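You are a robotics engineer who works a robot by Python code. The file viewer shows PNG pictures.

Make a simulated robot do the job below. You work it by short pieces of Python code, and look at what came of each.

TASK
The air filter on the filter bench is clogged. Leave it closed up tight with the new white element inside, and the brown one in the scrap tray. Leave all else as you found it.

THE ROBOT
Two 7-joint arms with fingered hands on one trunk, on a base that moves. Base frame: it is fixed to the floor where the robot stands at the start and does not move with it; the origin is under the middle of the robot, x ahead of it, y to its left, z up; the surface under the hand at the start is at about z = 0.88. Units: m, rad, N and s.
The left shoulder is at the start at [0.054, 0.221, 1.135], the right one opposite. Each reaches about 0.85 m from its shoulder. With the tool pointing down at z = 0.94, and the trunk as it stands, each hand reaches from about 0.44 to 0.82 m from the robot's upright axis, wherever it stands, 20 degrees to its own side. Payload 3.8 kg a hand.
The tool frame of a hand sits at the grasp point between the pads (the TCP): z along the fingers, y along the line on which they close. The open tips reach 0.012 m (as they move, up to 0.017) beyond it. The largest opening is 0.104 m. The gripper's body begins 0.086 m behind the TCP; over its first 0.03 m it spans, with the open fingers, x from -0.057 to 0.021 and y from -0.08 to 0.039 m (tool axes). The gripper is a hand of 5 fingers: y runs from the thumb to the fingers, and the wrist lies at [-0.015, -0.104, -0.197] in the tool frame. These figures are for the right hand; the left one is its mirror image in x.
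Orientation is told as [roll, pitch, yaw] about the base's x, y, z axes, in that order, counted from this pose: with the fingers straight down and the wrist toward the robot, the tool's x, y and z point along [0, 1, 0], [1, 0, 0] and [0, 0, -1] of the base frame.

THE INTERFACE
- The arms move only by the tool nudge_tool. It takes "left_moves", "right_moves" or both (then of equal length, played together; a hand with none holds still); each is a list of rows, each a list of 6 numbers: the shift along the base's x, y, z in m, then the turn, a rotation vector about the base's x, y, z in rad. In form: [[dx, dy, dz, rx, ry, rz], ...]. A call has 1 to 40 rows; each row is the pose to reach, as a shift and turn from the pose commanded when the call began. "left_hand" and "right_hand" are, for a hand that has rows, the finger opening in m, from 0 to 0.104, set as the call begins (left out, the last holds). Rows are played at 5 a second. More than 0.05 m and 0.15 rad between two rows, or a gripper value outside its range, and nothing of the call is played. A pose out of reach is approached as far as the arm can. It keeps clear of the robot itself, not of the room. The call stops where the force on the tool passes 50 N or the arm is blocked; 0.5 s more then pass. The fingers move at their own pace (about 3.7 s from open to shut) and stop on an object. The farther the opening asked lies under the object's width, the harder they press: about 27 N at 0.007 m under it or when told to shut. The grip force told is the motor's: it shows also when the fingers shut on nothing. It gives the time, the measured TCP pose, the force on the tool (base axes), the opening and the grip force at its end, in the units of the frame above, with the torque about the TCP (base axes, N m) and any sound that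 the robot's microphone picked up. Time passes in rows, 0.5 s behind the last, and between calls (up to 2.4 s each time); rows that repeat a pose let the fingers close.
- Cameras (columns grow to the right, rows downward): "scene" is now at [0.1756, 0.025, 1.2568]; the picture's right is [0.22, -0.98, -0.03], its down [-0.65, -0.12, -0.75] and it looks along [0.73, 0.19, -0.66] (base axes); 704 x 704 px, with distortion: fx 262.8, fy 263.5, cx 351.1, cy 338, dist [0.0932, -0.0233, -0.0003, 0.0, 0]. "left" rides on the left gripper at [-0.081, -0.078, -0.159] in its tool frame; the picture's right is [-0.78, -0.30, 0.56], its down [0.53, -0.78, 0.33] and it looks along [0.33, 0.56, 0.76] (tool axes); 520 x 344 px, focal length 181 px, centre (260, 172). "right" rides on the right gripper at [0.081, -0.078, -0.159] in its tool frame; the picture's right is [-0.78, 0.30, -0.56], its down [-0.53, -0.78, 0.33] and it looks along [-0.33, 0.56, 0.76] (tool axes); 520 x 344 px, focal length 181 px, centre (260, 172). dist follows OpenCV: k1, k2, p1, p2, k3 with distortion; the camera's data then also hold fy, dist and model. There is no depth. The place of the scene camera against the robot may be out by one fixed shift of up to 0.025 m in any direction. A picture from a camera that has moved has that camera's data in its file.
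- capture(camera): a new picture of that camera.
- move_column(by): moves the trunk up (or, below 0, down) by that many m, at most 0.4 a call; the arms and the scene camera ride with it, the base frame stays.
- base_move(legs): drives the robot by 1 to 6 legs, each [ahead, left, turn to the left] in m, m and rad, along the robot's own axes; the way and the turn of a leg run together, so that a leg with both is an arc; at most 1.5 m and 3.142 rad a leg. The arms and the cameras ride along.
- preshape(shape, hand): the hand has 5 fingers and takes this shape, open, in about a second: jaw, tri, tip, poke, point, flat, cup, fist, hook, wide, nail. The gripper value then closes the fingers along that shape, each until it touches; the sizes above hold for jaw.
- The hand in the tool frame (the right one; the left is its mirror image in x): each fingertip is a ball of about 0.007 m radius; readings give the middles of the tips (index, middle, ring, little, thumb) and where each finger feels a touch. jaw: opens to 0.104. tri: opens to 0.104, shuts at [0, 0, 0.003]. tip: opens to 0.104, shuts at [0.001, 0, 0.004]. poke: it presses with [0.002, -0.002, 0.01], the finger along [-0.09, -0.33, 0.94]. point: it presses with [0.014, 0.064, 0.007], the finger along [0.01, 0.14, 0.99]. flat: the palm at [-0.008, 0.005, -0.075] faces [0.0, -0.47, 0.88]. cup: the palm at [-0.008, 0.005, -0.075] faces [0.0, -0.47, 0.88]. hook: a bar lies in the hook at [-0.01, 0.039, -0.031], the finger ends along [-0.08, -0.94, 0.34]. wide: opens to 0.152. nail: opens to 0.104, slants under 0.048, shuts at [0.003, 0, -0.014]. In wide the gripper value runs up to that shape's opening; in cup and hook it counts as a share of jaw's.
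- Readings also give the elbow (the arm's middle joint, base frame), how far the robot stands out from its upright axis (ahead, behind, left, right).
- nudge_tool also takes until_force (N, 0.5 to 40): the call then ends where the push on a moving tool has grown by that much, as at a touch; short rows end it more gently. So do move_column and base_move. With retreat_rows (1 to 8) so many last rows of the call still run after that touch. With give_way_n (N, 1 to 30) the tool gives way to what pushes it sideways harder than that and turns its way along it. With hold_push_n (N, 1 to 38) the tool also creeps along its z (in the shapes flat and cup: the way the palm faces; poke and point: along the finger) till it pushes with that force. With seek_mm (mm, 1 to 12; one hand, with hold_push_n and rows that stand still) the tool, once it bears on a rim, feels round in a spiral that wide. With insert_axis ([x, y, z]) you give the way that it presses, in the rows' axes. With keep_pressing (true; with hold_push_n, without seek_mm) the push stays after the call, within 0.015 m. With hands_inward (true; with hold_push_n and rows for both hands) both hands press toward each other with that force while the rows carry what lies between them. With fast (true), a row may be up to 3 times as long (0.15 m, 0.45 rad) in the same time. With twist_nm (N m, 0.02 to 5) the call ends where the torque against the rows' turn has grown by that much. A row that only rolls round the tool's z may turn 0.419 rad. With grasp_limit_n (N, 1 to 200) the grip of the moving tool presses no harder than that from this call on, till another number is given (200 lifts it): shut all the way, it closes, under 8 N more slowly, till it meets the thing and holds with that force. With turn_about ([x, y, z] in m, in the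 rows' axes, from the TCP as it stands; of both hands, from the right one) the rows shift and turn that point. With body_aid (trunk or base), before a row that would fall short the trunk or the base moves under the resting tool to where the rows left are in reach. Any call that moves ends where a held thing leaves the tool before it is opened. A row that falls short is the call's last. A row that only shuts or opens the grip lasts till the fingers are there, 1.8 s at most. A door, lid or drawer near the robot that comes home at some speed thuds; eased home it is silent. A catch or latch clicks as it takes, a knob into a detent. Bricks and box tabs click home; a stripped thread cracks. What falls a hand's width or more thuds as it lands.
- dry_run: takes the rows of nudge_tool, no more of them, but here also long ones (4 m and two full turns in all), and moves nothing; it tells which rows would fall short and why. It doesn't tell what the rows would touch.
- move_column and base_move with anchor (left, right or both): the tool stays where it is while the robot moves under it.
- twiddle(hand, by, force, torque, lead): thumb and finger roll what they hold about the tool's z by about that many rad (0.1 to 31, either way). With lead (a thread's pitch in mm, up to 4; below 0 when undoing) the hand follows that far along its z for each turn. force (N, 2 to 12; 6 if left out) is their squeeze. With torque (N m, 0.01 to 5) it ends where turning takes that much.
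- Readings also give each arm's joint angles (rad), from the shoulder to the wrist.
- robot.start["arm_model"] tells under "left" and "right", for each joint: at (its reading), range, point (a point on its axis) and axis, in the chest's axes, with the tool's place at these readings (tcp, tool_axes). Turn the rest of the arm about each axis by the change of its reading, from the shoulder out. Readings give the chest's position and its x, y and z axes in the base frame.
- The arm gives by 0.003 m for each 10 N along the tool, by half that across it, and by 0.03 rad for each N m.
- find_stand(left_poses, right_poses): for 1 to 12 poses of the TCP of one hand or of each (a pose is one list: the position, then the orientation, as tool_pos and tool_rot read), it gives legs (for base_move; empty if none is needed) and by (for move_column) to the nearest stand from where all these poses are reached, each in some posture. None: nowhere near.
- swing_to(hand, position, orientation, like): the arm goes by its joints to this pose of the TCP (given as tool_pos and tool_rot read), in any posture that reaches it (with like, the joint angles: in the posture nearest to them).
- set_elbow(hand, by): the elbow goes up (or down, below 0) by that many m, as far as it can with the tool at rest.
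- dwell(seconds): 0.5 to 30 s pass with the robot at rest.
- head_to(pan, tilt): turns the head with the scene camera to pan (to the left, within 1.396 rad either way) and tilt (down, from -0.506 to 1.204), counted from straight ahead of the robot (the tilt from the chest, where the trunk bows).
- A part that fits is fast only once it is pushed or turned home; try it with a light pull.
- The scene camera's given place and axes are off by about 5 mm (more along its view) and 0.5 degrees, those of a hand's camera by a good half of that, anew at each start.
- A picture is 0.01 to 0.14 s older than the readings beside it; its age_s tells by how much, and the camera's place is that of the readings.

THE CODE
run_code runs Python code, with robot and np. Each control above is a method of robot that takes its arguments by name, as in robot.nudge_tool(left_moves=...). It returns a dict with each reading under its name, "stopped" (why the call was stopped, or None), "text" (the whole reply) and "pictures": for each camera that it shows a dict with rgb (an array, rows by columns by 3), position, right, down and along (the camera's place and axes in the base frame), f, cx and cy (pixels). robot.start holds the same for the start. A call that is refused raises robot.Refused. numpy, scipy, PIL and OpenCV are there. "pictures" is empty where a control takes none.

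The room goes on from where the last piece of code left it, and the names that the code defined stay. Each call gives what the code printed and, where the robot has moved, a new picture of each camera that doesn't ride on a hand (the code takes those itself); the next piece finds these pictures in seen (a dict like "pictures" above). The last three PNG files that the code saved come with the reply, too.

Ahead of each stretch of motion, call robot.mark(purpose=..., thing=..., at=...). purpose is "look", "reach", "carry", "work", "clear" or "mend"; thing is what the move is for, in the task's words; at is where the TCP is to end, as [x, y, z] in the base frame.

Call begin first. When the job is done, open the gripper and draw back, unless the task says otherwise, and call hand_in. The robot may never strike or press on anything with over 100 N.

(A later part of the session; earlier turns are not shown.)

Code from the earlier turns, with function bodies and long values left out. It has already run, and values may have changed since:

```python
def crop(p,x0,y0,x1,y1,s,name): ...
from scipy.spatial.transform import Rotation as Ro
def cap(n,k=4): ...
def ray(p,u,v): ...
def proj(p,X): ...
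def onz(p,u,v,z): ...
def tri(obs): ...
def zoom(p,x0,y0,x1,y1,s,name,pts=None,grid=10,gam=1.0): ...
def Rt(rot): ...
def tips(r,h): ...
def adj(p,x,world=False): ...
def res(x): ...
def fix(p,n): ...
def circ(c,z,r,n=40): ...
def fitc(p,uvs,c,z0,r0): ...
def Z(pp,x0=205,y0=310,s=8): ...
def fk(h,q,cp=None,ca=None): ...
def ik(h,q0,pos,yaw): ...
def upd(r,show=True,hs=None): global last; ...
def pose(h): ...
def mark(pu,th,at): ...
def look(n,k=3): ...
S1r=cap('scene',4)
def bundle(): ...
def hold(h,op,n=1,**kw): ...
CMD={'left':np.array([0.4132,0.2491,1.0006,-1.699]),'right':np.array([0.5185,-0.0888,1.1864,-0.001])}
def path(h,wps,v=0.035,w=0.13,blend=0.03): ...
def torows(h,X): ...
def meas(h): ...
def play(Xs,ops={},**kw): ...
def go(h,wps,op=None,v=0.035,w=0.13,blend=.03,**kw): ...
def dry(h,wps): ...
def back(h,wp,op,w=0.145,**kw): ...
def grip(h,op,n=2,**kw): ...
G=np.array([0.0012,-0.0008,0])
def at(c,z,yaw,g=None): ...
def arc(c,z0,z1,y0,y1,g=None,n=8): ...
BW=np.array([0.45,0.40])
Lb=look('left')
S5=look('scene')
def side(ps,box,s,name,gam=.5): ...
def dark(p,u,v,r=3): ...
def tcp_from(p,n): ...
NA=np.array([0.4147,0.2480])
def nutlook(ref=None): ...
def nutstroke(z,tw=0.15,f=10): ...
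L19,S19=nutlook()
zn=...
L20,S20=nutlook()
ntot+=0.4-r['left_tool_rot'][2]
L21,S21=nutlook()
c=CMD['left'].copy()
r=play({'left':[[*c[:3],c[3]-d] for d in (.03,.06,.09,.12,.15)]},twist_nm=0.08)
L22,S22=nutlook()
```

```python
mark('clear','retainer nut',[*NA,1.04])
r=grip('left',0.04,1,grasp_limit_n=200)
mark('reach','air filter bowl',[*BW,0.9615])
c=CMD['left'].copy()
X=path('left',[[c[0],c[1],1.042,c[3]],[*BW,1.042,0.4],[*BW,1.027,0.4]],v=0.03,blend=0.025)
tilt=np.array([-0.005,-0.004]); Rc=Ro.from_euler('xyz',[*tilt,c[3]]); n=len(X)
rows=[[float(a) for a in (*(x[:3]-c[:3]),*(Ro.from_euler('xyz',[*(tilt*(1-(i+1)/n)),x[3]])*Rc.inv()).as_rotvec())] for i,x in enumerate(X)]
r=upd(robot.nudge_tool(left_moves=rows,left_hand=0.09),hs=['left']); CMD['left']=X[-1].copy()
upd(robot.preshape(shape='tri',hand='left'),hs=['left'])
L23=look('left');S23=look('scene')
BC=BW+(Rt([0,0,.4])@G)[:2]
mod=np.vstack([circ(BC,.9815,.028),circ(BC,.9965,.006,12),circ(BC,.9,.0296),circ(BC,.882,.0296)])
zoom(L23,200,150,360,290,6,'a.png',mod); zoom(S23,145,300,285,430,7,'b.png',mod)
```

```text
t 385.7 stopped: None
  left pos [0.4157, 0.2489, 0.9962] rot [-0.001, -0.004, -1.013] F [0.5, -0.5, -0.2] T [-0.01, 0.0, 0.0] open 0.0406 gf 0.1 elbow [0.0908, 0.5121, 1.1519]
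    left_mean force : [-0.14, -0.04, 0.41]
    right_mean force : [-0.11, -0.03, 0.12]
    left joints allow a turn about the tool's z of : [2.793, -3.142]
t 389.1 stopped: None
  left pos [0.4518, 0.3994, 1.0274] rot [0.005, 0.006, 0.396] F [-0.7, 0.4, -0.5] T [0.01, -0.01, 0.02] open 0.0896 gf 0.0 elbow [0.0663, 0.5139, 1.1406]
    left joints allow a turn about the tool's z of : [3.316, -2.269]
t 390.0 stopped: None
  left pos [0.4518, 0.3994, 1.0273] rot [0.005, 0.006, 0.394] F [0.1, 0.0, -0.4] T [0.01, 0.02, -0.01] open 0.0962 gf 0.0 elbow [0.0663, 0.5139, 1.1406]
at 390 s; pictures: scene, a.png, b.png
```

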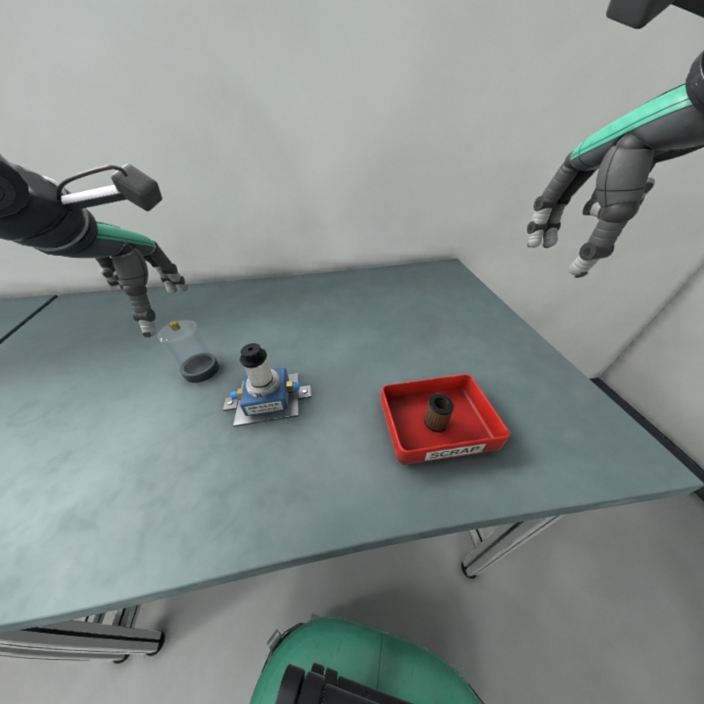

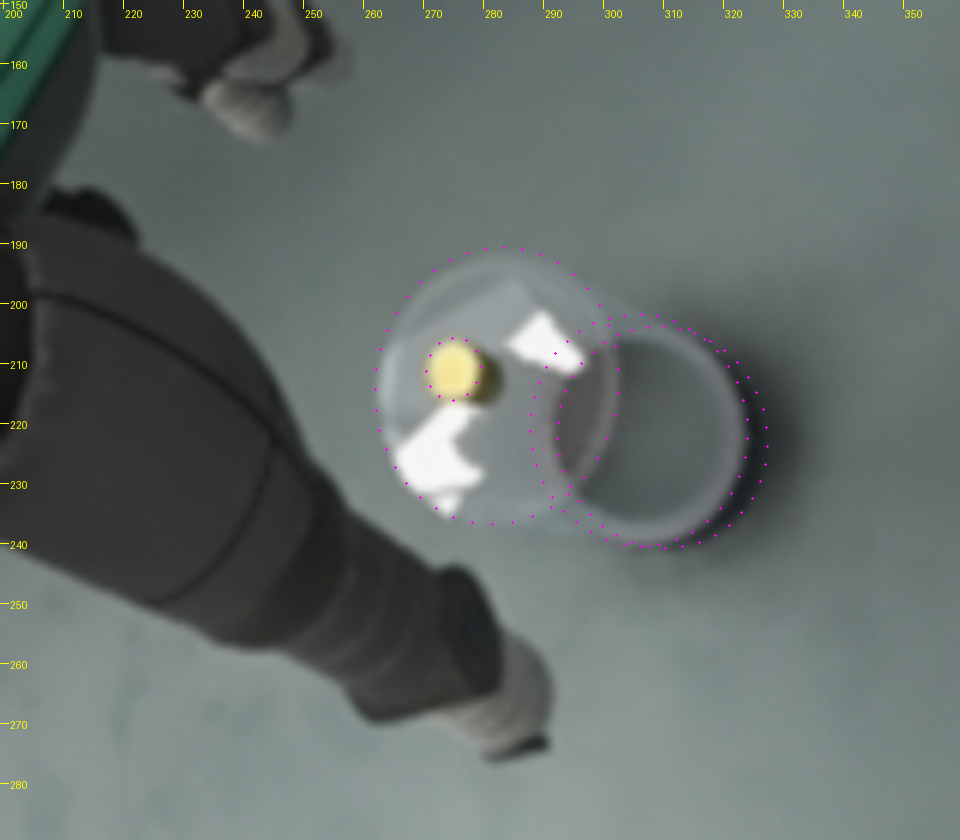

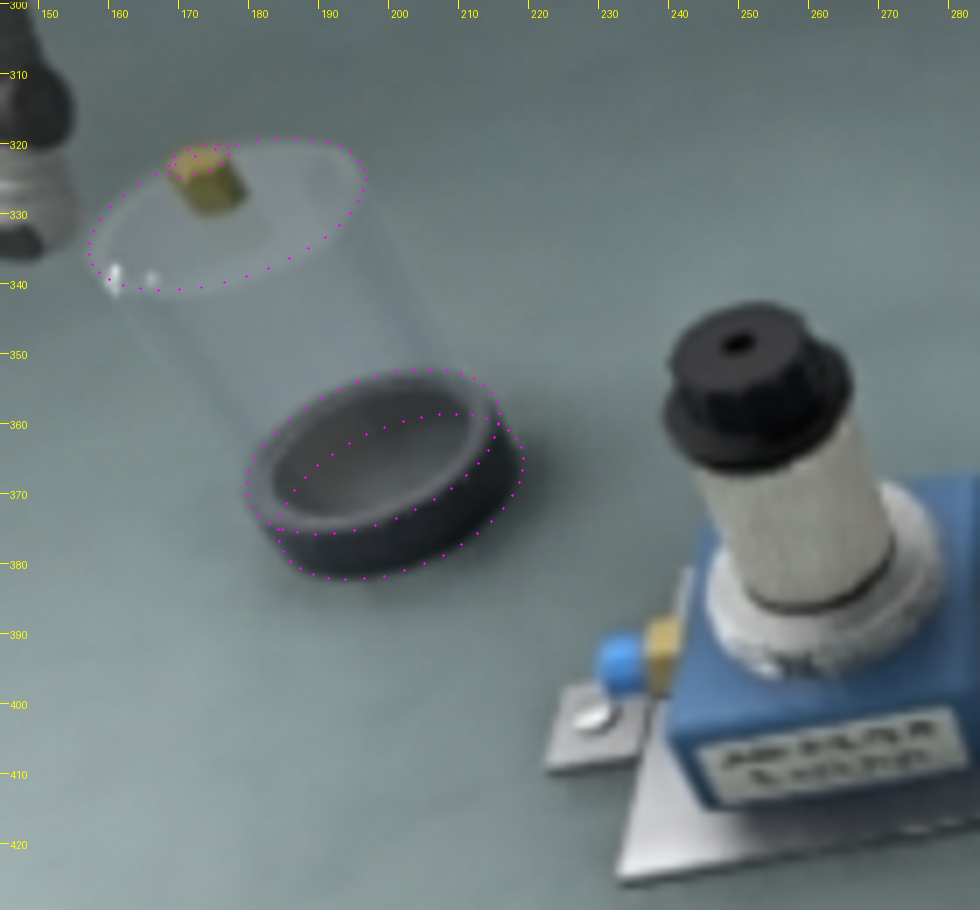

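```python
CMD['left'][0]+=0.001; CMD['left'][3]-=0.004
c=CMD['left'].copy(); X=path('left',[[*BW,0.9615,0.4]],v=0.016); n=len(X)
tilt=np.array([0.003,0.0035]); Rc=Ro.from_euler('xyz',[*tilt,c[3]])
rows=[[float(a) for a in (*(x[:3]-c[:3]),*(Ro.from_euler('xyz',[*(tilt*(1-(i+1)/n)),x[3]])*Rc.inv()).as_rotvec())] for i,x in enumerate(X)]
r=upd(robot.nudge_tool(left_moves=rows,left_hand=0.068),hs=['left']); CMD['left']=X[-1].copy()
r=grip('left',0.038,2); print(r['left_fingertips'])
L24=look('left'); side([Lb,L24],(220,160,325,250),6,'a.png',gam=.7)
```

```text
t 391.8 stopped: None
  left pos [0.4504, 0.3994, 0.9609] rot [0.004, 0.002, 0.394] F [0.0, -0.6, 0.0] T [0.01, -0.02, -0.01] open 0.0669 gf 0.0 elbow [0.0514, 0.5141, 1.1289]
    left joints allow a turn about the tool's z of : [3.665, -2.269]
t 393.3 stopped: None
  left pos [0.4504, 0.3996, 0.9611] rot [0.004, 0.0, 0.394] F [-0.7, -0.2, -0.3] T [0.0, 0.02, 0.01] open 0.0432 gf 22.5 elbow [0.0514, 0.5141, 1.1289]
    left_mean force : [0.1, 0.21, 0.13]
    left_touch : [[-0.0068, 0.0264, 0.0037], [0.0094, 0.0269, 0.0028], None, None, [-0.0006, -0.0271, 0.0034]]
    right_mean force : [-0.09, 0.0, -0.12]
    left joints allow a turn about the tool's z of : [3.665, -2.269]
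[[-0.0087, 0.0298, 0.0045], [0.0087, 0.0306, 0.0023], [0.0254, -0.0063, -0.0628], [0.0359, -0.0066, -0.0674], [-0.0014, -0.0314, 0.0033]]
at 393 s; pictures: scene, a.png
```

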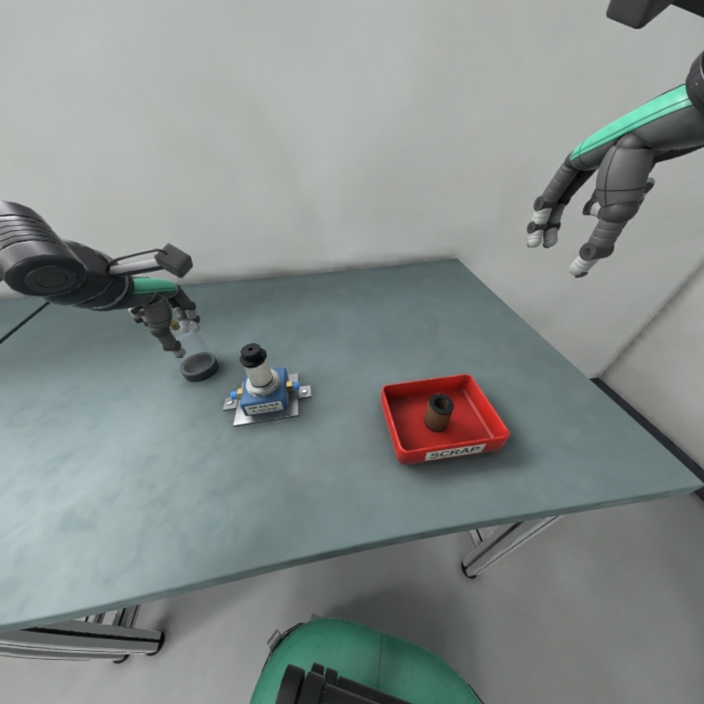

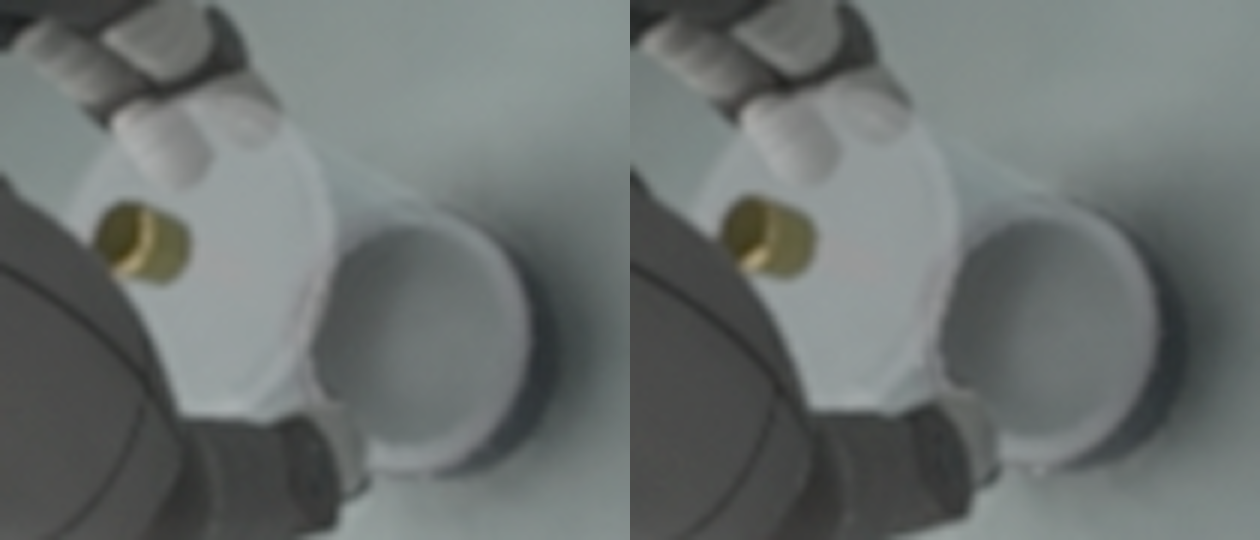

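```python
AX=np.array([0.4146,0.2481]); G=np.array([0.0013,0.0,0])
mark('carry','air filter bowl',[*AX,1.005])
r=go('left',[[*BW,1.06,0.4],[0.445,0.37,1.112,0.7],at(AX,1.112,1.6),at(AX,1.09,1.6)],v=0.025,blend=0.02)
L25=look('left');S25=look('scene'); z=r['left_tool_pos'][2]-0.9611
def bmod(dz,c=None):
    c=AX if c is None else c
    return np.vstack([circ(c,.9815+dz,.028),circ(c,.9965+dz,.006,12),circ(c,.9+dz,.0296),circ(c,.882+dz,.0296),[[*c,.998]]])
zoom(L25,220,160,340,260,8,'a.png',bmod(z),gam=.8); zoom(S25,185,250,305,400,7,'b.png',bmod(z),gam=.8); side([L24,L25],(220,160,325,250),6,'c.png',gam=.7)
```

```text
t 397.2 stopped: None
  left pos [0.4163, 0.2484, 1.0899] rot [0.004, 0.0, 1.598] F [-0.3, -0.3, -0.6] T [0.03, 0.01, -0.02] open 0.0431 gf 20.4 elbow [0.2024, 0.4016, 1.3135]
    left_touch : [[-0.0067, 0.0269, 0.0037], [0.0096, 0.0268, 0.0042], None, None, [0.0003, -0.0272, 0.0031]]
    left joints allow a turn about the tool's z of : [5.236, -0.698]
at 397 s; pictures: scene, a.png, b.png, c.png
```

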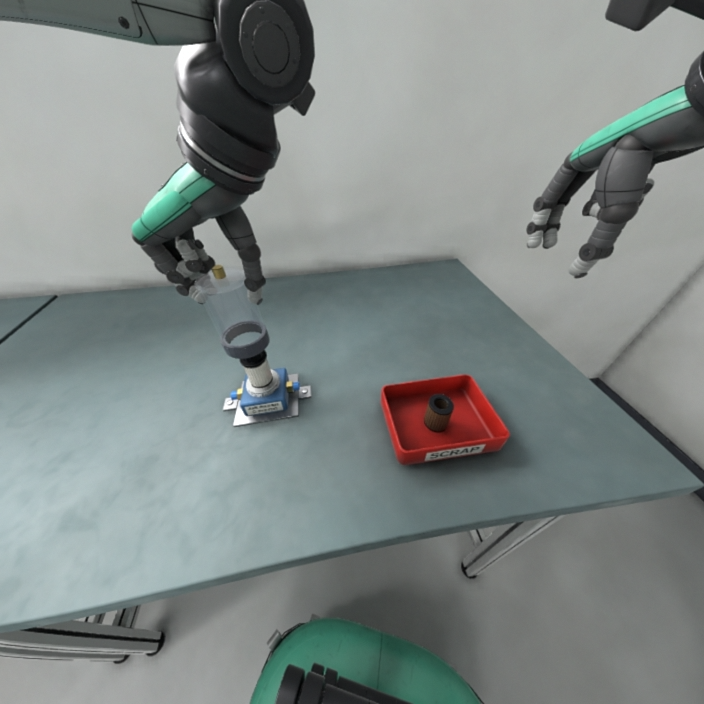

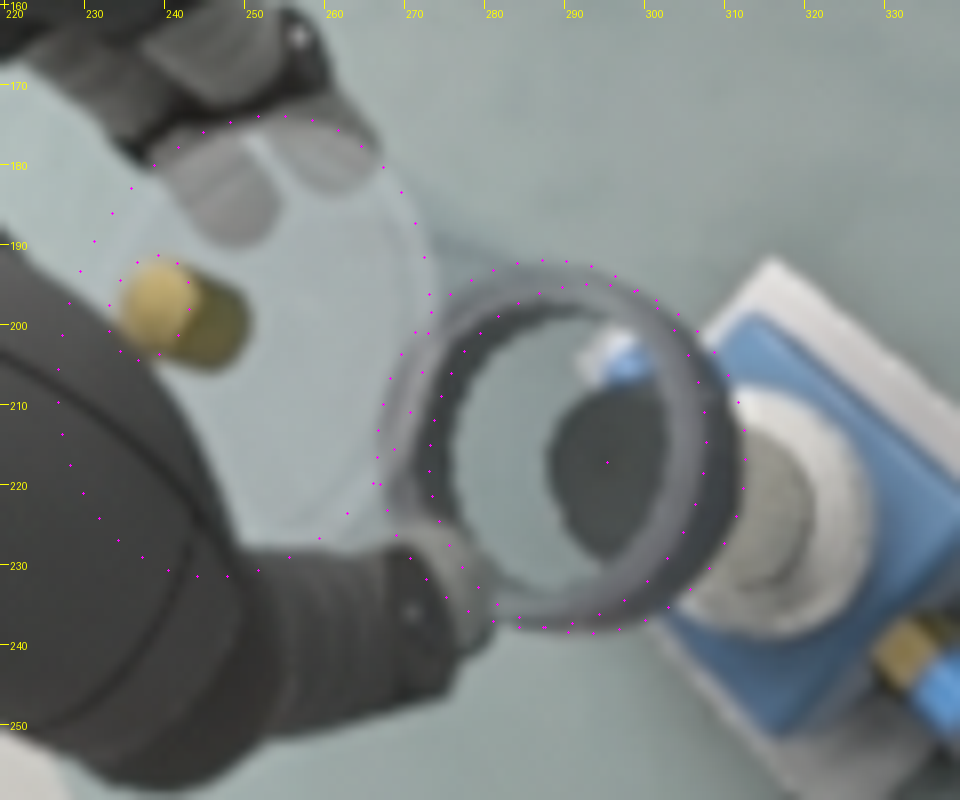

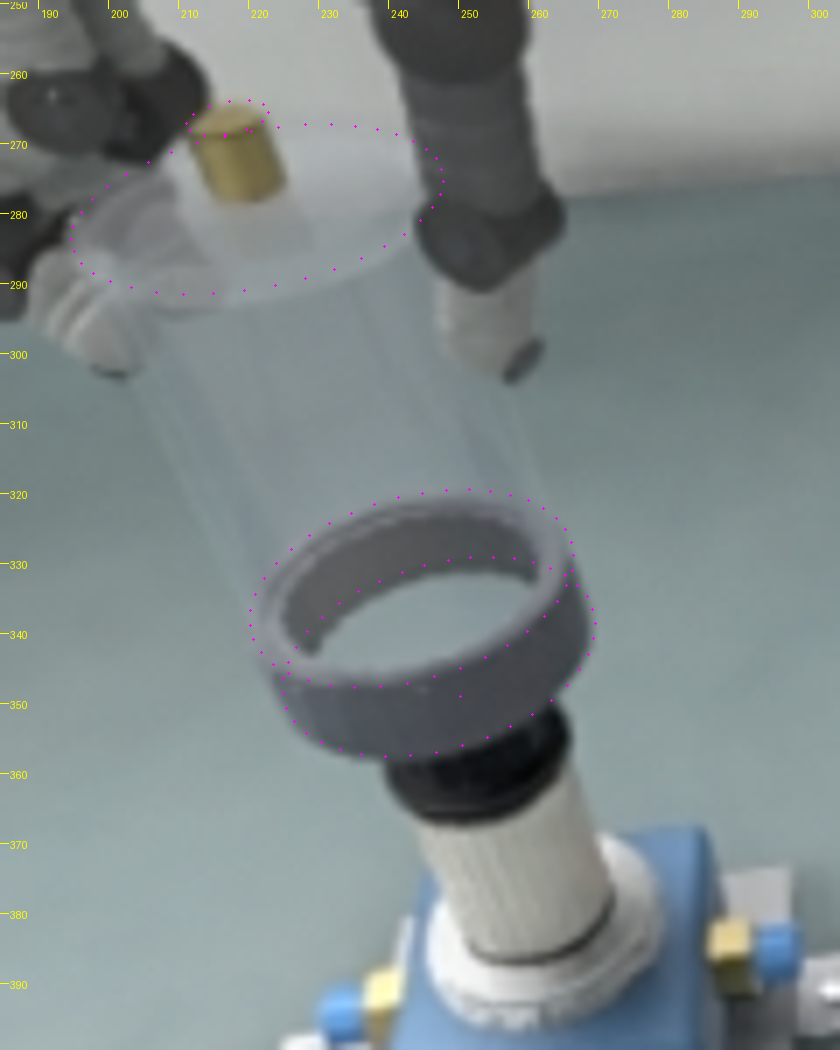

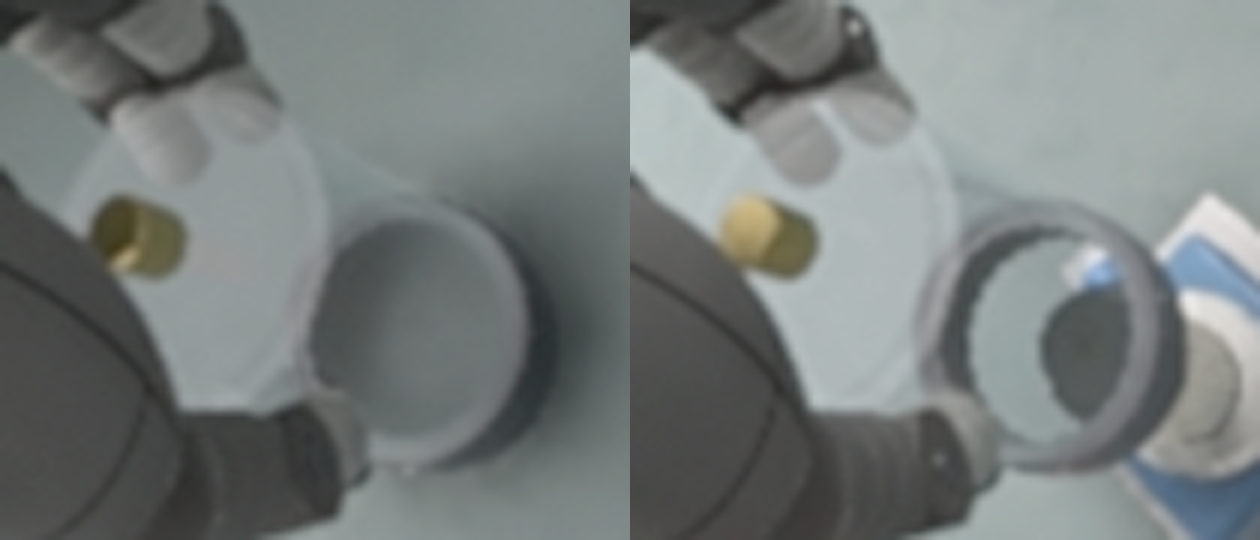

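```python
c=CMD['left'].copy()
r=go('left',[[c[0],c[1],1.02,1.6]],v=0.014)
r=go('left',[[c[0],c[1],0.999,1.6]],v=0.003,until_force=3.5)
if r['stopped']: CMD['left']=np.array([c[0],c[1],r['left_tool_pos'][2],1.6])
L26=look('left');S26=look('scene'); z=r['left_tool_pos'][2]-0.9611
zoom(L26,220,160,340,260,8,'a.png',bmod(z),gam=.8); zoom(S26,200,300,320,430,7,'b.png',bmod(z),gam=.8)
```

```text
t 399.2 stopped: None
  left pos [0.4165, 0.2478, 1.0187] rot [0.004, 0.0, 1.596] F [-0.2, -0.2, -0.8] T [0.04, 0.02, 0.01] open 0.0431 gf 19.7 elbow [0.2219, 0.4013, 1.2948]
    left_touch : [[-0.0073, 0.0262, 0.0048], [0.0089, 0.0269, 0.0043], None, None, [0.0002, -0.0269, 0.0032]]
    left joints allow a turn about the tool's z of : [5.411, -0.698]
t 401.3 stopped: stopped in row 8 (left hand): the force on the tool changed by as much as was asked; the commanded pose now lies on the row's line, as far along as the tool got
  left pos [0.4173, 0.2489, 1.0042] rot [0.004, 0.0, 1.596] F [2.1, 0.5, -1.1] T [-0.01, -0.03, -0.03] open 0.0431 gf 19.5 elbow [0.2263, 0.4035, 1.2917]
    left_touch : [[-0.0071, 0.026, 0.0038], [0.0092, 0.0268, 0.0033], None, None, [-0.0011, -0.0269, 0.0034]]
    left joints allow a turn about the tool's z of : [5.411, -0.524]
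    stopped in row 8 (left hand) : the force on the tool changed by as much as was asked; the commanded pose now lies on the row's line, as far along as the tool got
at 401 s; pictures: scene, a.png, b.png
```

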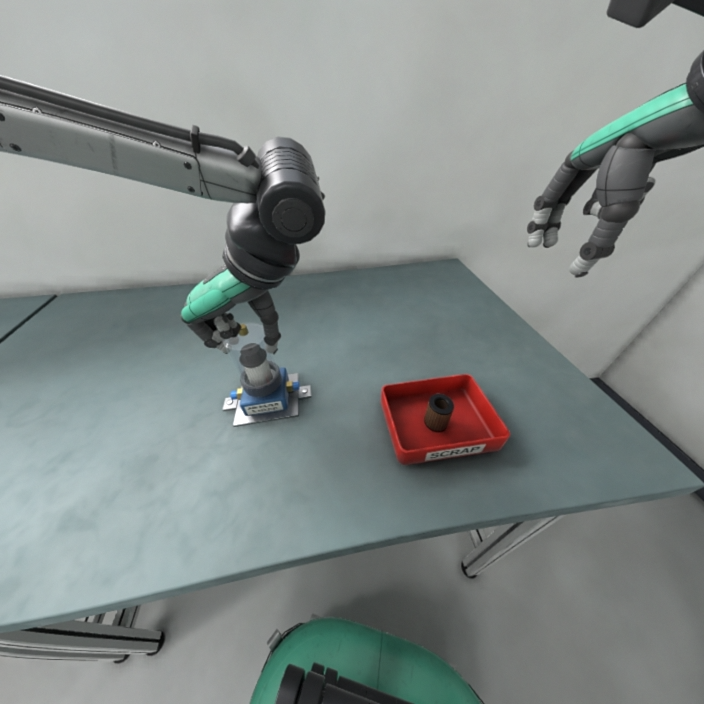

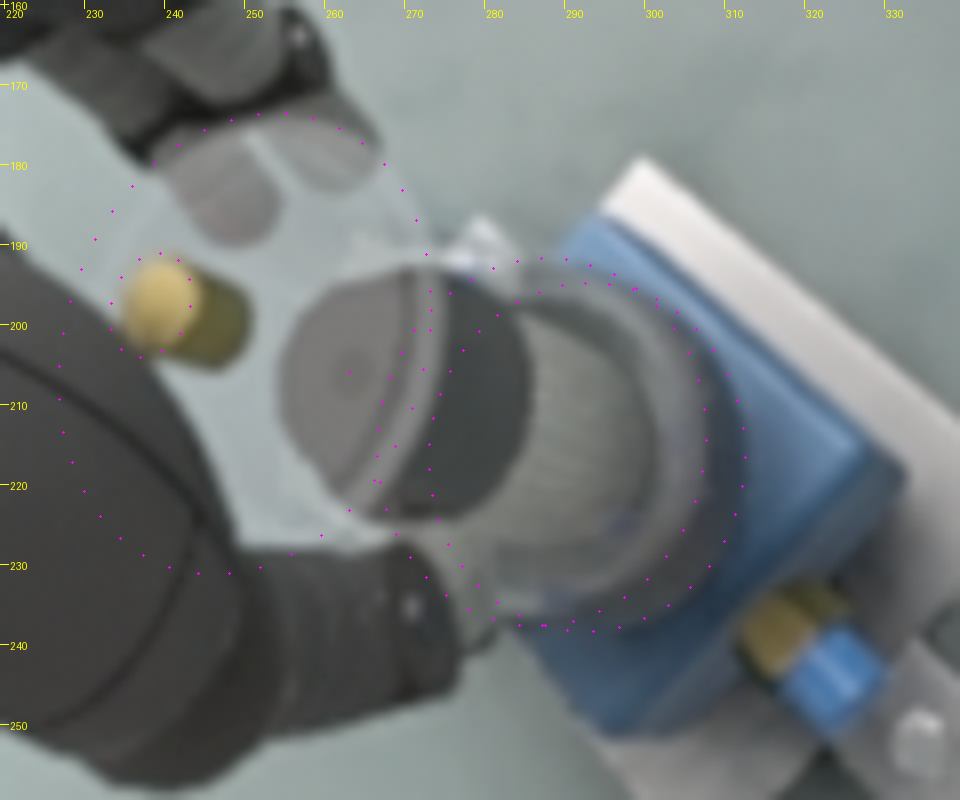

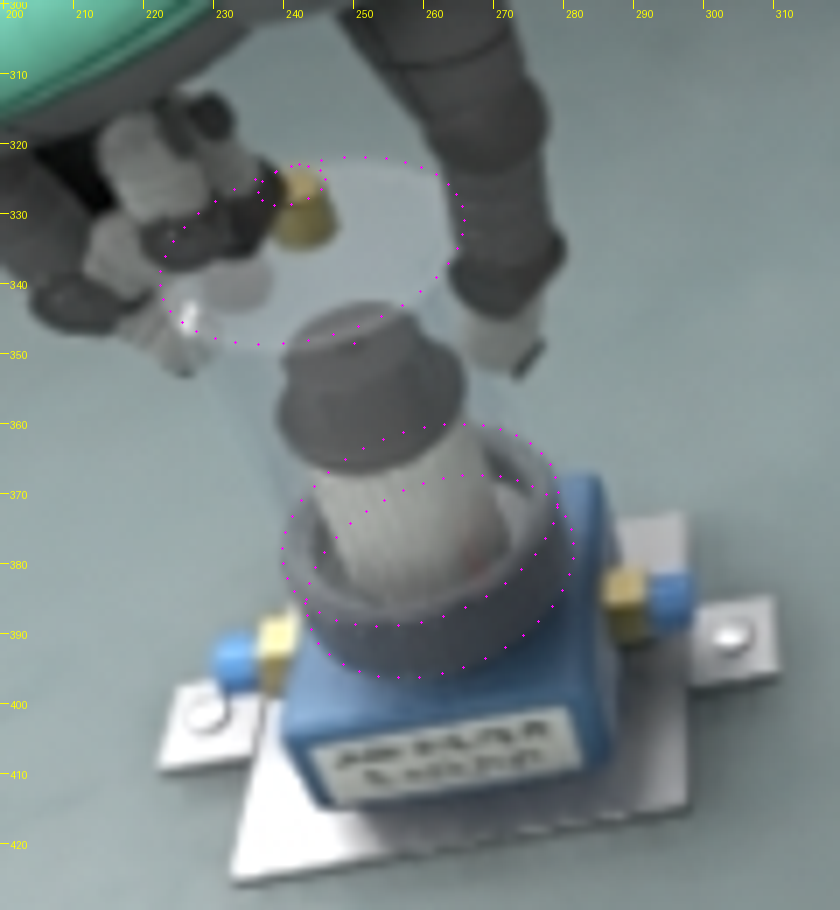

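```python
AXb=np.array([0.4149,0.2482]); G=np.array([0.0014,-0.0004,0]); z0=CMD['left'][2]
W=[at(AXb,z0-.0012,1.3)]+arc(AXb,z0-.0012,z0-.0027,1.3,-2.7)
print(dry('left',path('left',W,w=.14)))
mark('work','air filter bowl',[*AX,0.999])
r=go('left',W,w=0.14,twist_nm=0.3); btot=1.6-r['left_tool_rot'][2]
L27=look('left');S27=look('scene')
zoom(L27,220,160,340,260,8,'a.png',bmod(z),gam=.8); zoom(S27,200,300,320,430,7,'b.png',bmod(z),gam=.8)
```

```text
every row is in reach
t 408.3 stopped: None
  left pos [0.4131, 0.2502, 1.0049] rot [0.004, 0.001, -2.702] F [-1.4, 1.5, -0.3] T [-0.08, 0.04, 0.02] open 0.0436 gf 21.4 elbow [0.2286, 0.4417, 1.2192]
    left_touch : [[-0.0064, 0.0268, 0.0041], [0.0079, 0.0266, 0.0038], None, None, [0.0005, -0.0274, 0.0032]]
    left joints allow a turn about the tool's z of : [1.047, -4.712]
at 408 s; pictures: scene, a.png, b.png
```

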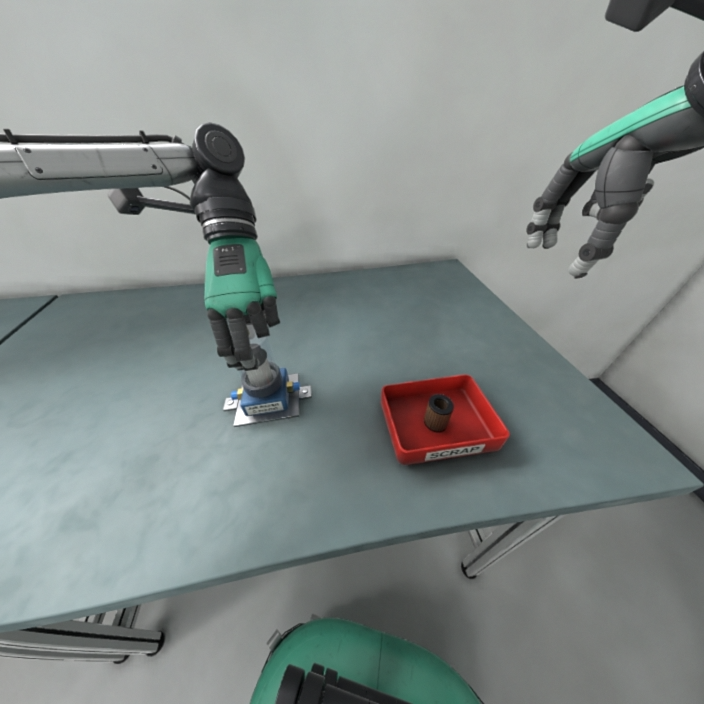

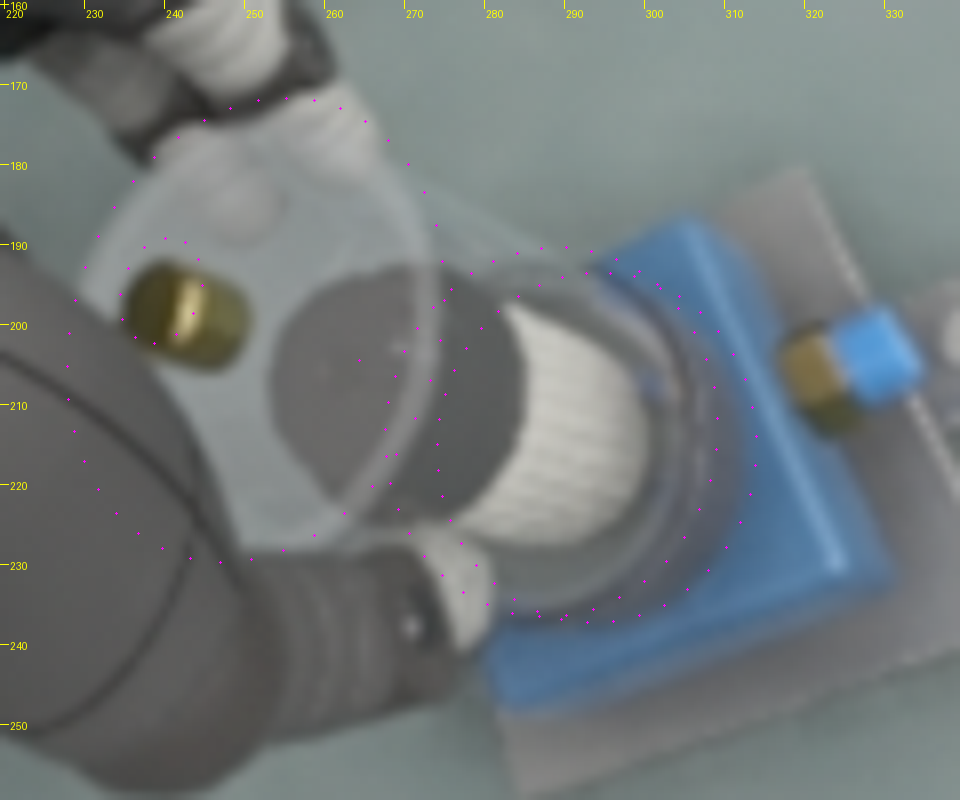

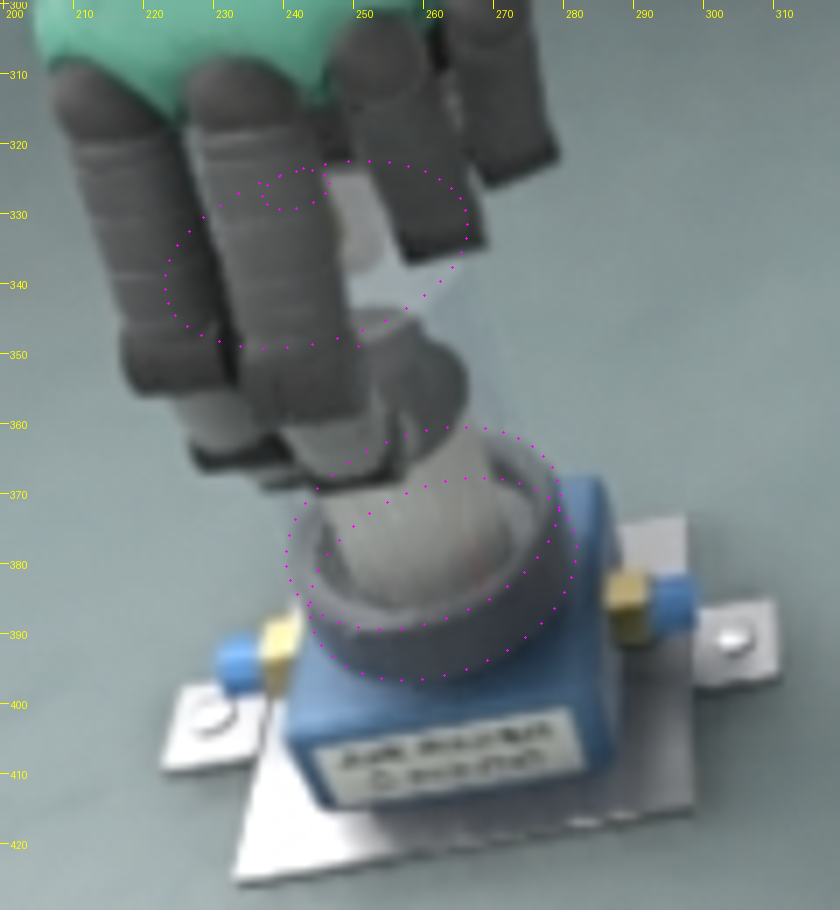

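```python
CMD['left'][2]+=0.002; AXb=np.array([0.4147,0.2482])
def bstroke(z,tw=0.3,y0=1.6,y1=-2.7,w=.14,op=0.039):
    r=back('left',at(AXb,z,y0),0.069)
    if r['stopped']: return r
    r=grip('left',op,2)
    return go('left',[at(AXb,z-.0008,y0-.3)]+arc(AXb,z-.0008,z-.0008-(y0-y1)*.002/6.28,y0-.3,y1),w=w,twist_nm=tw)
zb=1.003
for i in range(2):
    r=bstroke(zb); zb-=.0014; btot+=1.6-r['left_tool_rot'][2]
    if r['stopped']: break
print(btot)
L28=look('left');S28=look('scene')
zoom(L28,220,160,340,260,8,'a.png',bmod(z),gam=.8); zoom(S28,200,300,320,430,7,'b.png',bmod(z),gam=.8)
```

```text
t 416.3 stopped: None
  left pos [0.4178, 0.2483, 1.0017] rot [-0.005, -0.001, 1.599] F [-0.6, 0.2, 0.4] T [0.01, -0.01, -0.02] open 0.0701 gf 0.0 elbow [0.2325, 0.4146, 1.2664]
    left joints allow a turn about the tool's z of : [5.411, -0.524]
t 417.8 stopped: None
  left pos [0.4171, 0.2486, 1.0041] rot [-0.005, -0.001, 1.596] F [-0.7, -0.2, 0.9] T [0.0, -0.02, -0.06] open 0.0426 gf 18.3 elbow [0.2332, 0.4156, 1.2653]
    left_mean force : [0.08, -0.5, 0.08]
    left_touch : [[-0.0068, 0.0262, 0.004], [0.0079, 0.0278, 0.0036], None, None, [-0.0003, -0.0275, 0.0034]]
    right_mean force : [-0.06, -0.05, 0.11]
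    left joints allow a turn about the tool's z of : [5.411, -0.524]
t 424.9 stopped: None
  left pos [0.4124, 0.2514, 1.0018] rot [-0.002, 0.0, -2.702] F [-3.1, 1.5, 1.5] T [-0.03, 0.07, 0.07] open 0.0441 gf 20.5 elbow [0.229, 0.4454, 1.2122]
    left_touch : [[-0.0071, 0.0257, 0.0045], [0.0093, 0.0273, 0.0039], None, None, [0.0002, -0.0272, 0.0023]]
    left joints allow a turn about the tool's z of : [1.222, -4.712]
t 433.4 stopped: None
  left pos [0.4156, 0.248, 1.0018] rot [-0.004, -0.003, 1.595] F [-0.1, 0.9, 0.3] T [0.06, 0.0, 0.02] open 0.07 gf 0.0 elbow [0.231, 0.416, 1.2671]
    left joints allow a turn about the tool's z of : [5.411, -0.524]
t 434.9 stopped: None
  left pos [0.4153, 0.2481, 1.0016] rot [-0.004, -0.003, 1.591] F [-0.7, 0.5, -0.5] T [-0.02, 0.0, 0.01] open 0.0414 gf 17.1 elbow [0.2304, 0.4157, 1.2653]
    left_mean force : [-0.12, 0.23, 0.15]
    left_touch : [[-0.0079, 0.0251, 0.0035], [0.0082, 0.0264, 0.0045], None, None, [0.0004, -0.0288, 0.0032]]
    right_mean force : [0.07, 0.01, 0.11]
    left joints allow a turn about the tool's z of : [5.411, -0.524]
t 441.9 stopped: None
  left pos [0.4135, 0.2497, 0.9996] rot [0.001, -0.004, -2.7] F [-0.8, -1.7, 3.1] T [-0.04, 0.0, 0.06] open 0.0439 gf 19.4 elbow [0.2281, 0.442, 1.2213]
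    left_touch : [[-0.0073, 0.0248, 0.0039], [0.0078, 0.0261, 0.0041], None, None, [-0.0005, -0.0287, 0.003]]
    left joints allow a turn about the tool's z of : [1.222, -4.712]
12.904
at 442 s; pictures: scene, a.png, b.png
```

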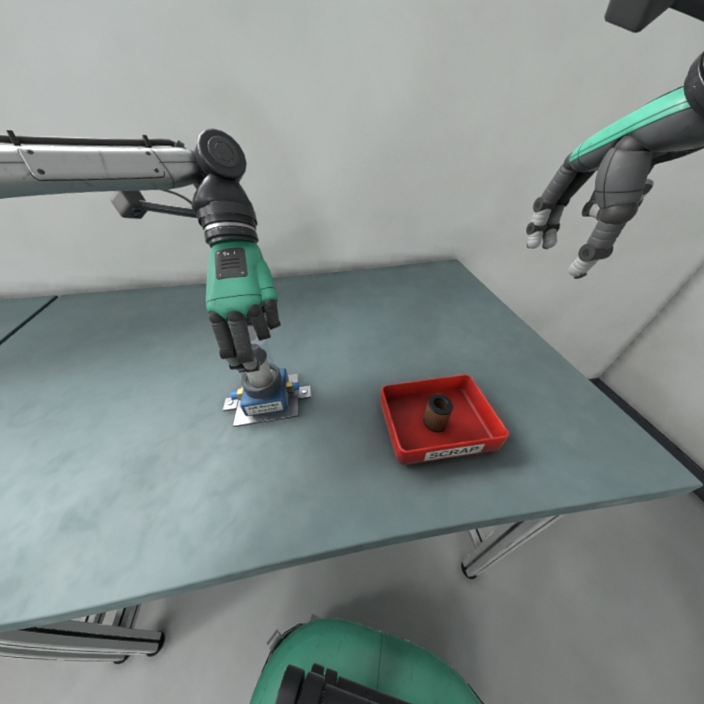

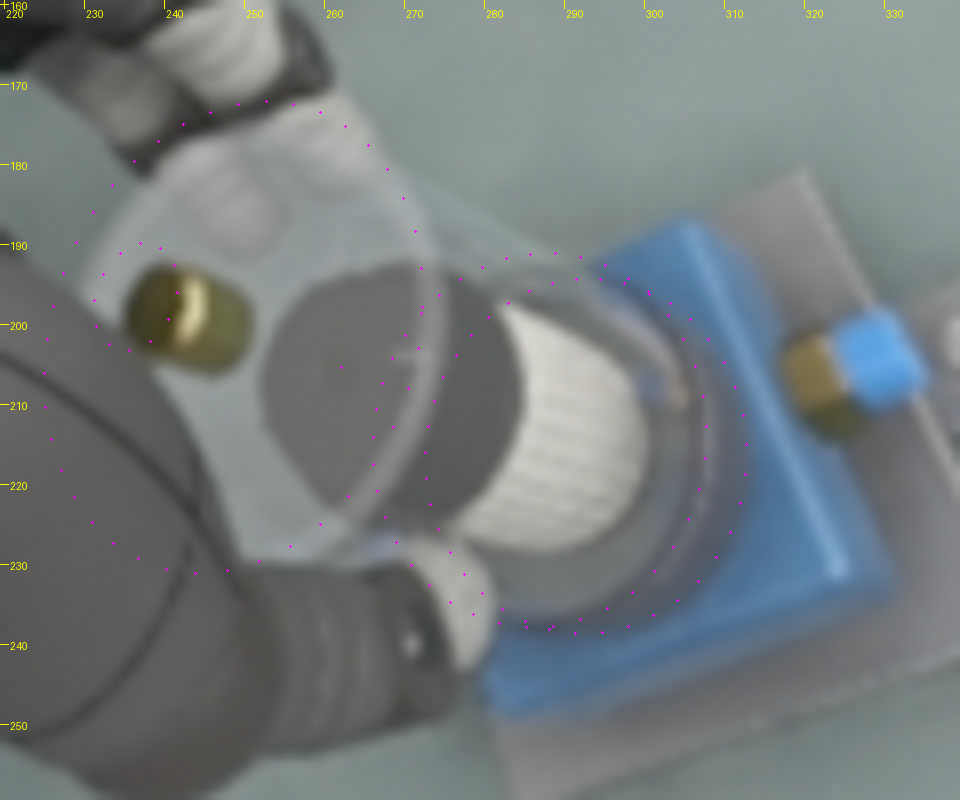

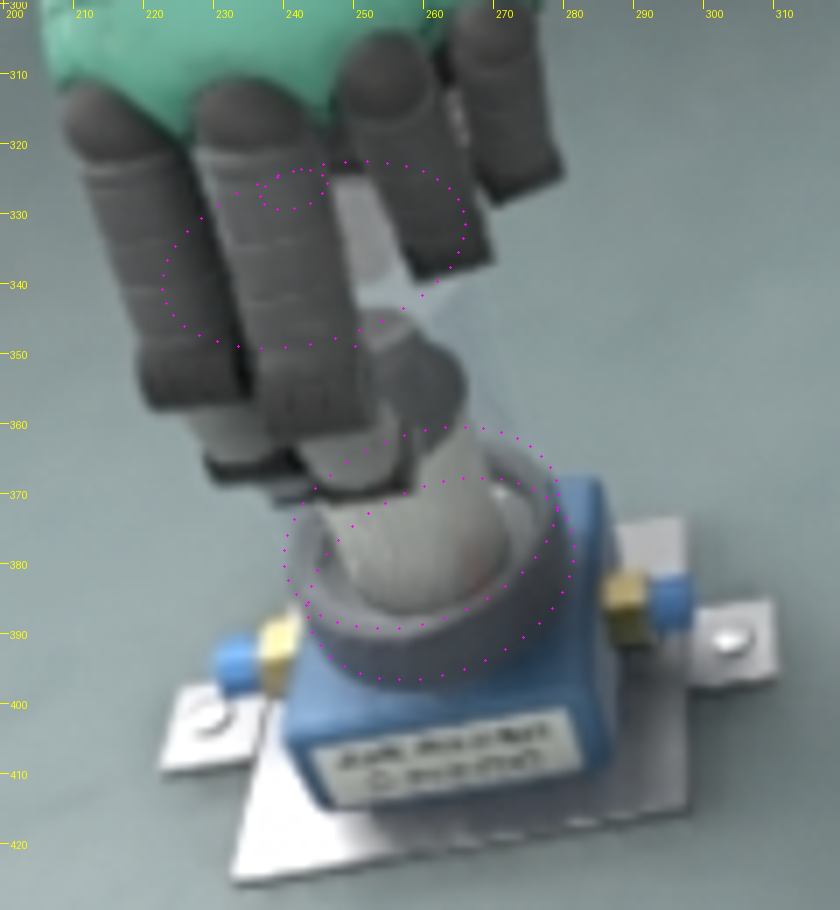

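```python
r=bstroke(1.0005,tw=0.35); btot+=1.6-r['left_tool_rot'][2]
if not r['stopped']:
    r=bstroke(0.9995,tw=0.45,y0=1.0,y1=-2.6,w=0.1,op=0.036); btot+=1.0-r['left_tool_rot'][2]
print(btot,r['left_fingertips'])
L29=look('left');S29=look('scene')
zoom(L29,220,160,340,260,8,'a.png',bmod(.0375),gam=.8); zoom(S29,200,300,320,430,7,'b.png',bmod(.0375),gam=.8); zoom(fix(S1r,'scene'),200,300,320,430,7,'c.png',bmod(.0375),gam=.8)
```

```text
t 450.0 stopped: None
  left pos [0.4167, 0.248, 0.9995] rot [-0.006, -0.001, 1.6] F [0.8, 0.3, 0.5] T [-0.02, 0.03, -0.02] open 0.0692 gf 0.1 elbow [0.2325, 0.417, 1.2624]
    left joints allow a turn about the tool's z of : [5.411, -0.524]
t 451.5 stopped: None
  left pos [0.4166, 0.2475, 0.9993] rot [-0.004, 0.001, 1.6] F [-0.3, -1.0, -0.6] T [-0.07, -0.02, 0.05] open 0.0426 gf 19.4 elbow [0.2325, 0.417, 1.2624]
    left_mean force : [0.38, -0.88, -0.02]
    left_touch : [[-0.0072, 0.0261, 0.0043], [0.0083, 0.027, 0.0035], None, None, [0.0007, -0.0266, 0.0027]]
    right_mean force : [0.01, 0.01, -0.02]
    left joints allow a turn about the tool's z of : [5.411, -0.524]
t 458.5 stopped: None
  left pos [0.4131, 0.2495, 0.9991] rot [0.001, -0.005, -2.704] F [-0.1, 0.1, 1.0] T [-0.03, 0.03, 0.06] open 0.0438 gf 18.5 elbow [0.23, 0.4449, 1.2108]
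    left_touch : [[-0.008, 0.025, 0.0044], [0.0076, 0.0272, 0.0044], None, None, [0.0019, -0.0275, 0.0027]]
    left joints allow a turn about the tool's z of : [1.222, -4.712]
t 465.9 stopped: None
  left pos [0.4162, 0.2478, 0.9999] rot [0.001, -0.002, 0.999] F [-0.4, 0.9, 1.1] T [0.0, -0.01, 0.02] open 0.0689 gf 0.1 elbow [0.1956, 0.459, 1.2346]
    left joints allow a turn about the tool's z of : [4.887, -1.222]
t 467.4 stopped: None
  left pos [0.4161, 0.2478, 0.9999] rot [0.0, 0.0, 0.996] F [-0.2, -0.6, 0.0] T [0.03, 0.0, 0.02] open 0.0415 gf 24.8 elbow [0.1956, 0.459, 1.2346]
    left_mean force : [-0.19, -0.52, -0.07]
    left_touch : [[-0.0071, 0.0247, 0.0039], [0.0083, 0.0252, 0.0033], None, None, [0.0005, -0.028, 0.0024]]
    right_mean force : [0.06, -0.09, 0.19]
    left joints allow a turn about the tool's z of : [4.887, -1.222]
t 472.5 stopped: stopped in row 20 (left hand): the torque grew by the amount asked; the commanded pose is now the measured one
  left pos [0.4157, 0.2471, 0.9993] rot [0.003, -0.003, -0.76] F [-1.1, -1.2, 1.3] T [0.02, 0.01, 0.53] open 0.042 gf 23.9 elbow [0.0811, 0.5125, 1.1463]
    left_touch : [[-0.008, 0.024, 0.0034], [0.0081, 0.0252, 0.0041], None, None, [-0.0022, -0.0281, 0.0027]]
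    left joints allow a turn about the tool's z of : [3.142, -2.793]
    stopped in row 20 (left hand) : the torque grew by the amount asked; the commanded pose is now the measured one
18.968 [[-0.0083, 0.0283, 0.0037], [0.0091, 0.0292, 0.0039], [0.0241, -0.0037, -0.0649], [0.0374, -0.0064, -0.0703], [-0.0025, -0.0315, 0.0031]]
at 472 s; pictures: scene, a.png, b.png, c.png
```

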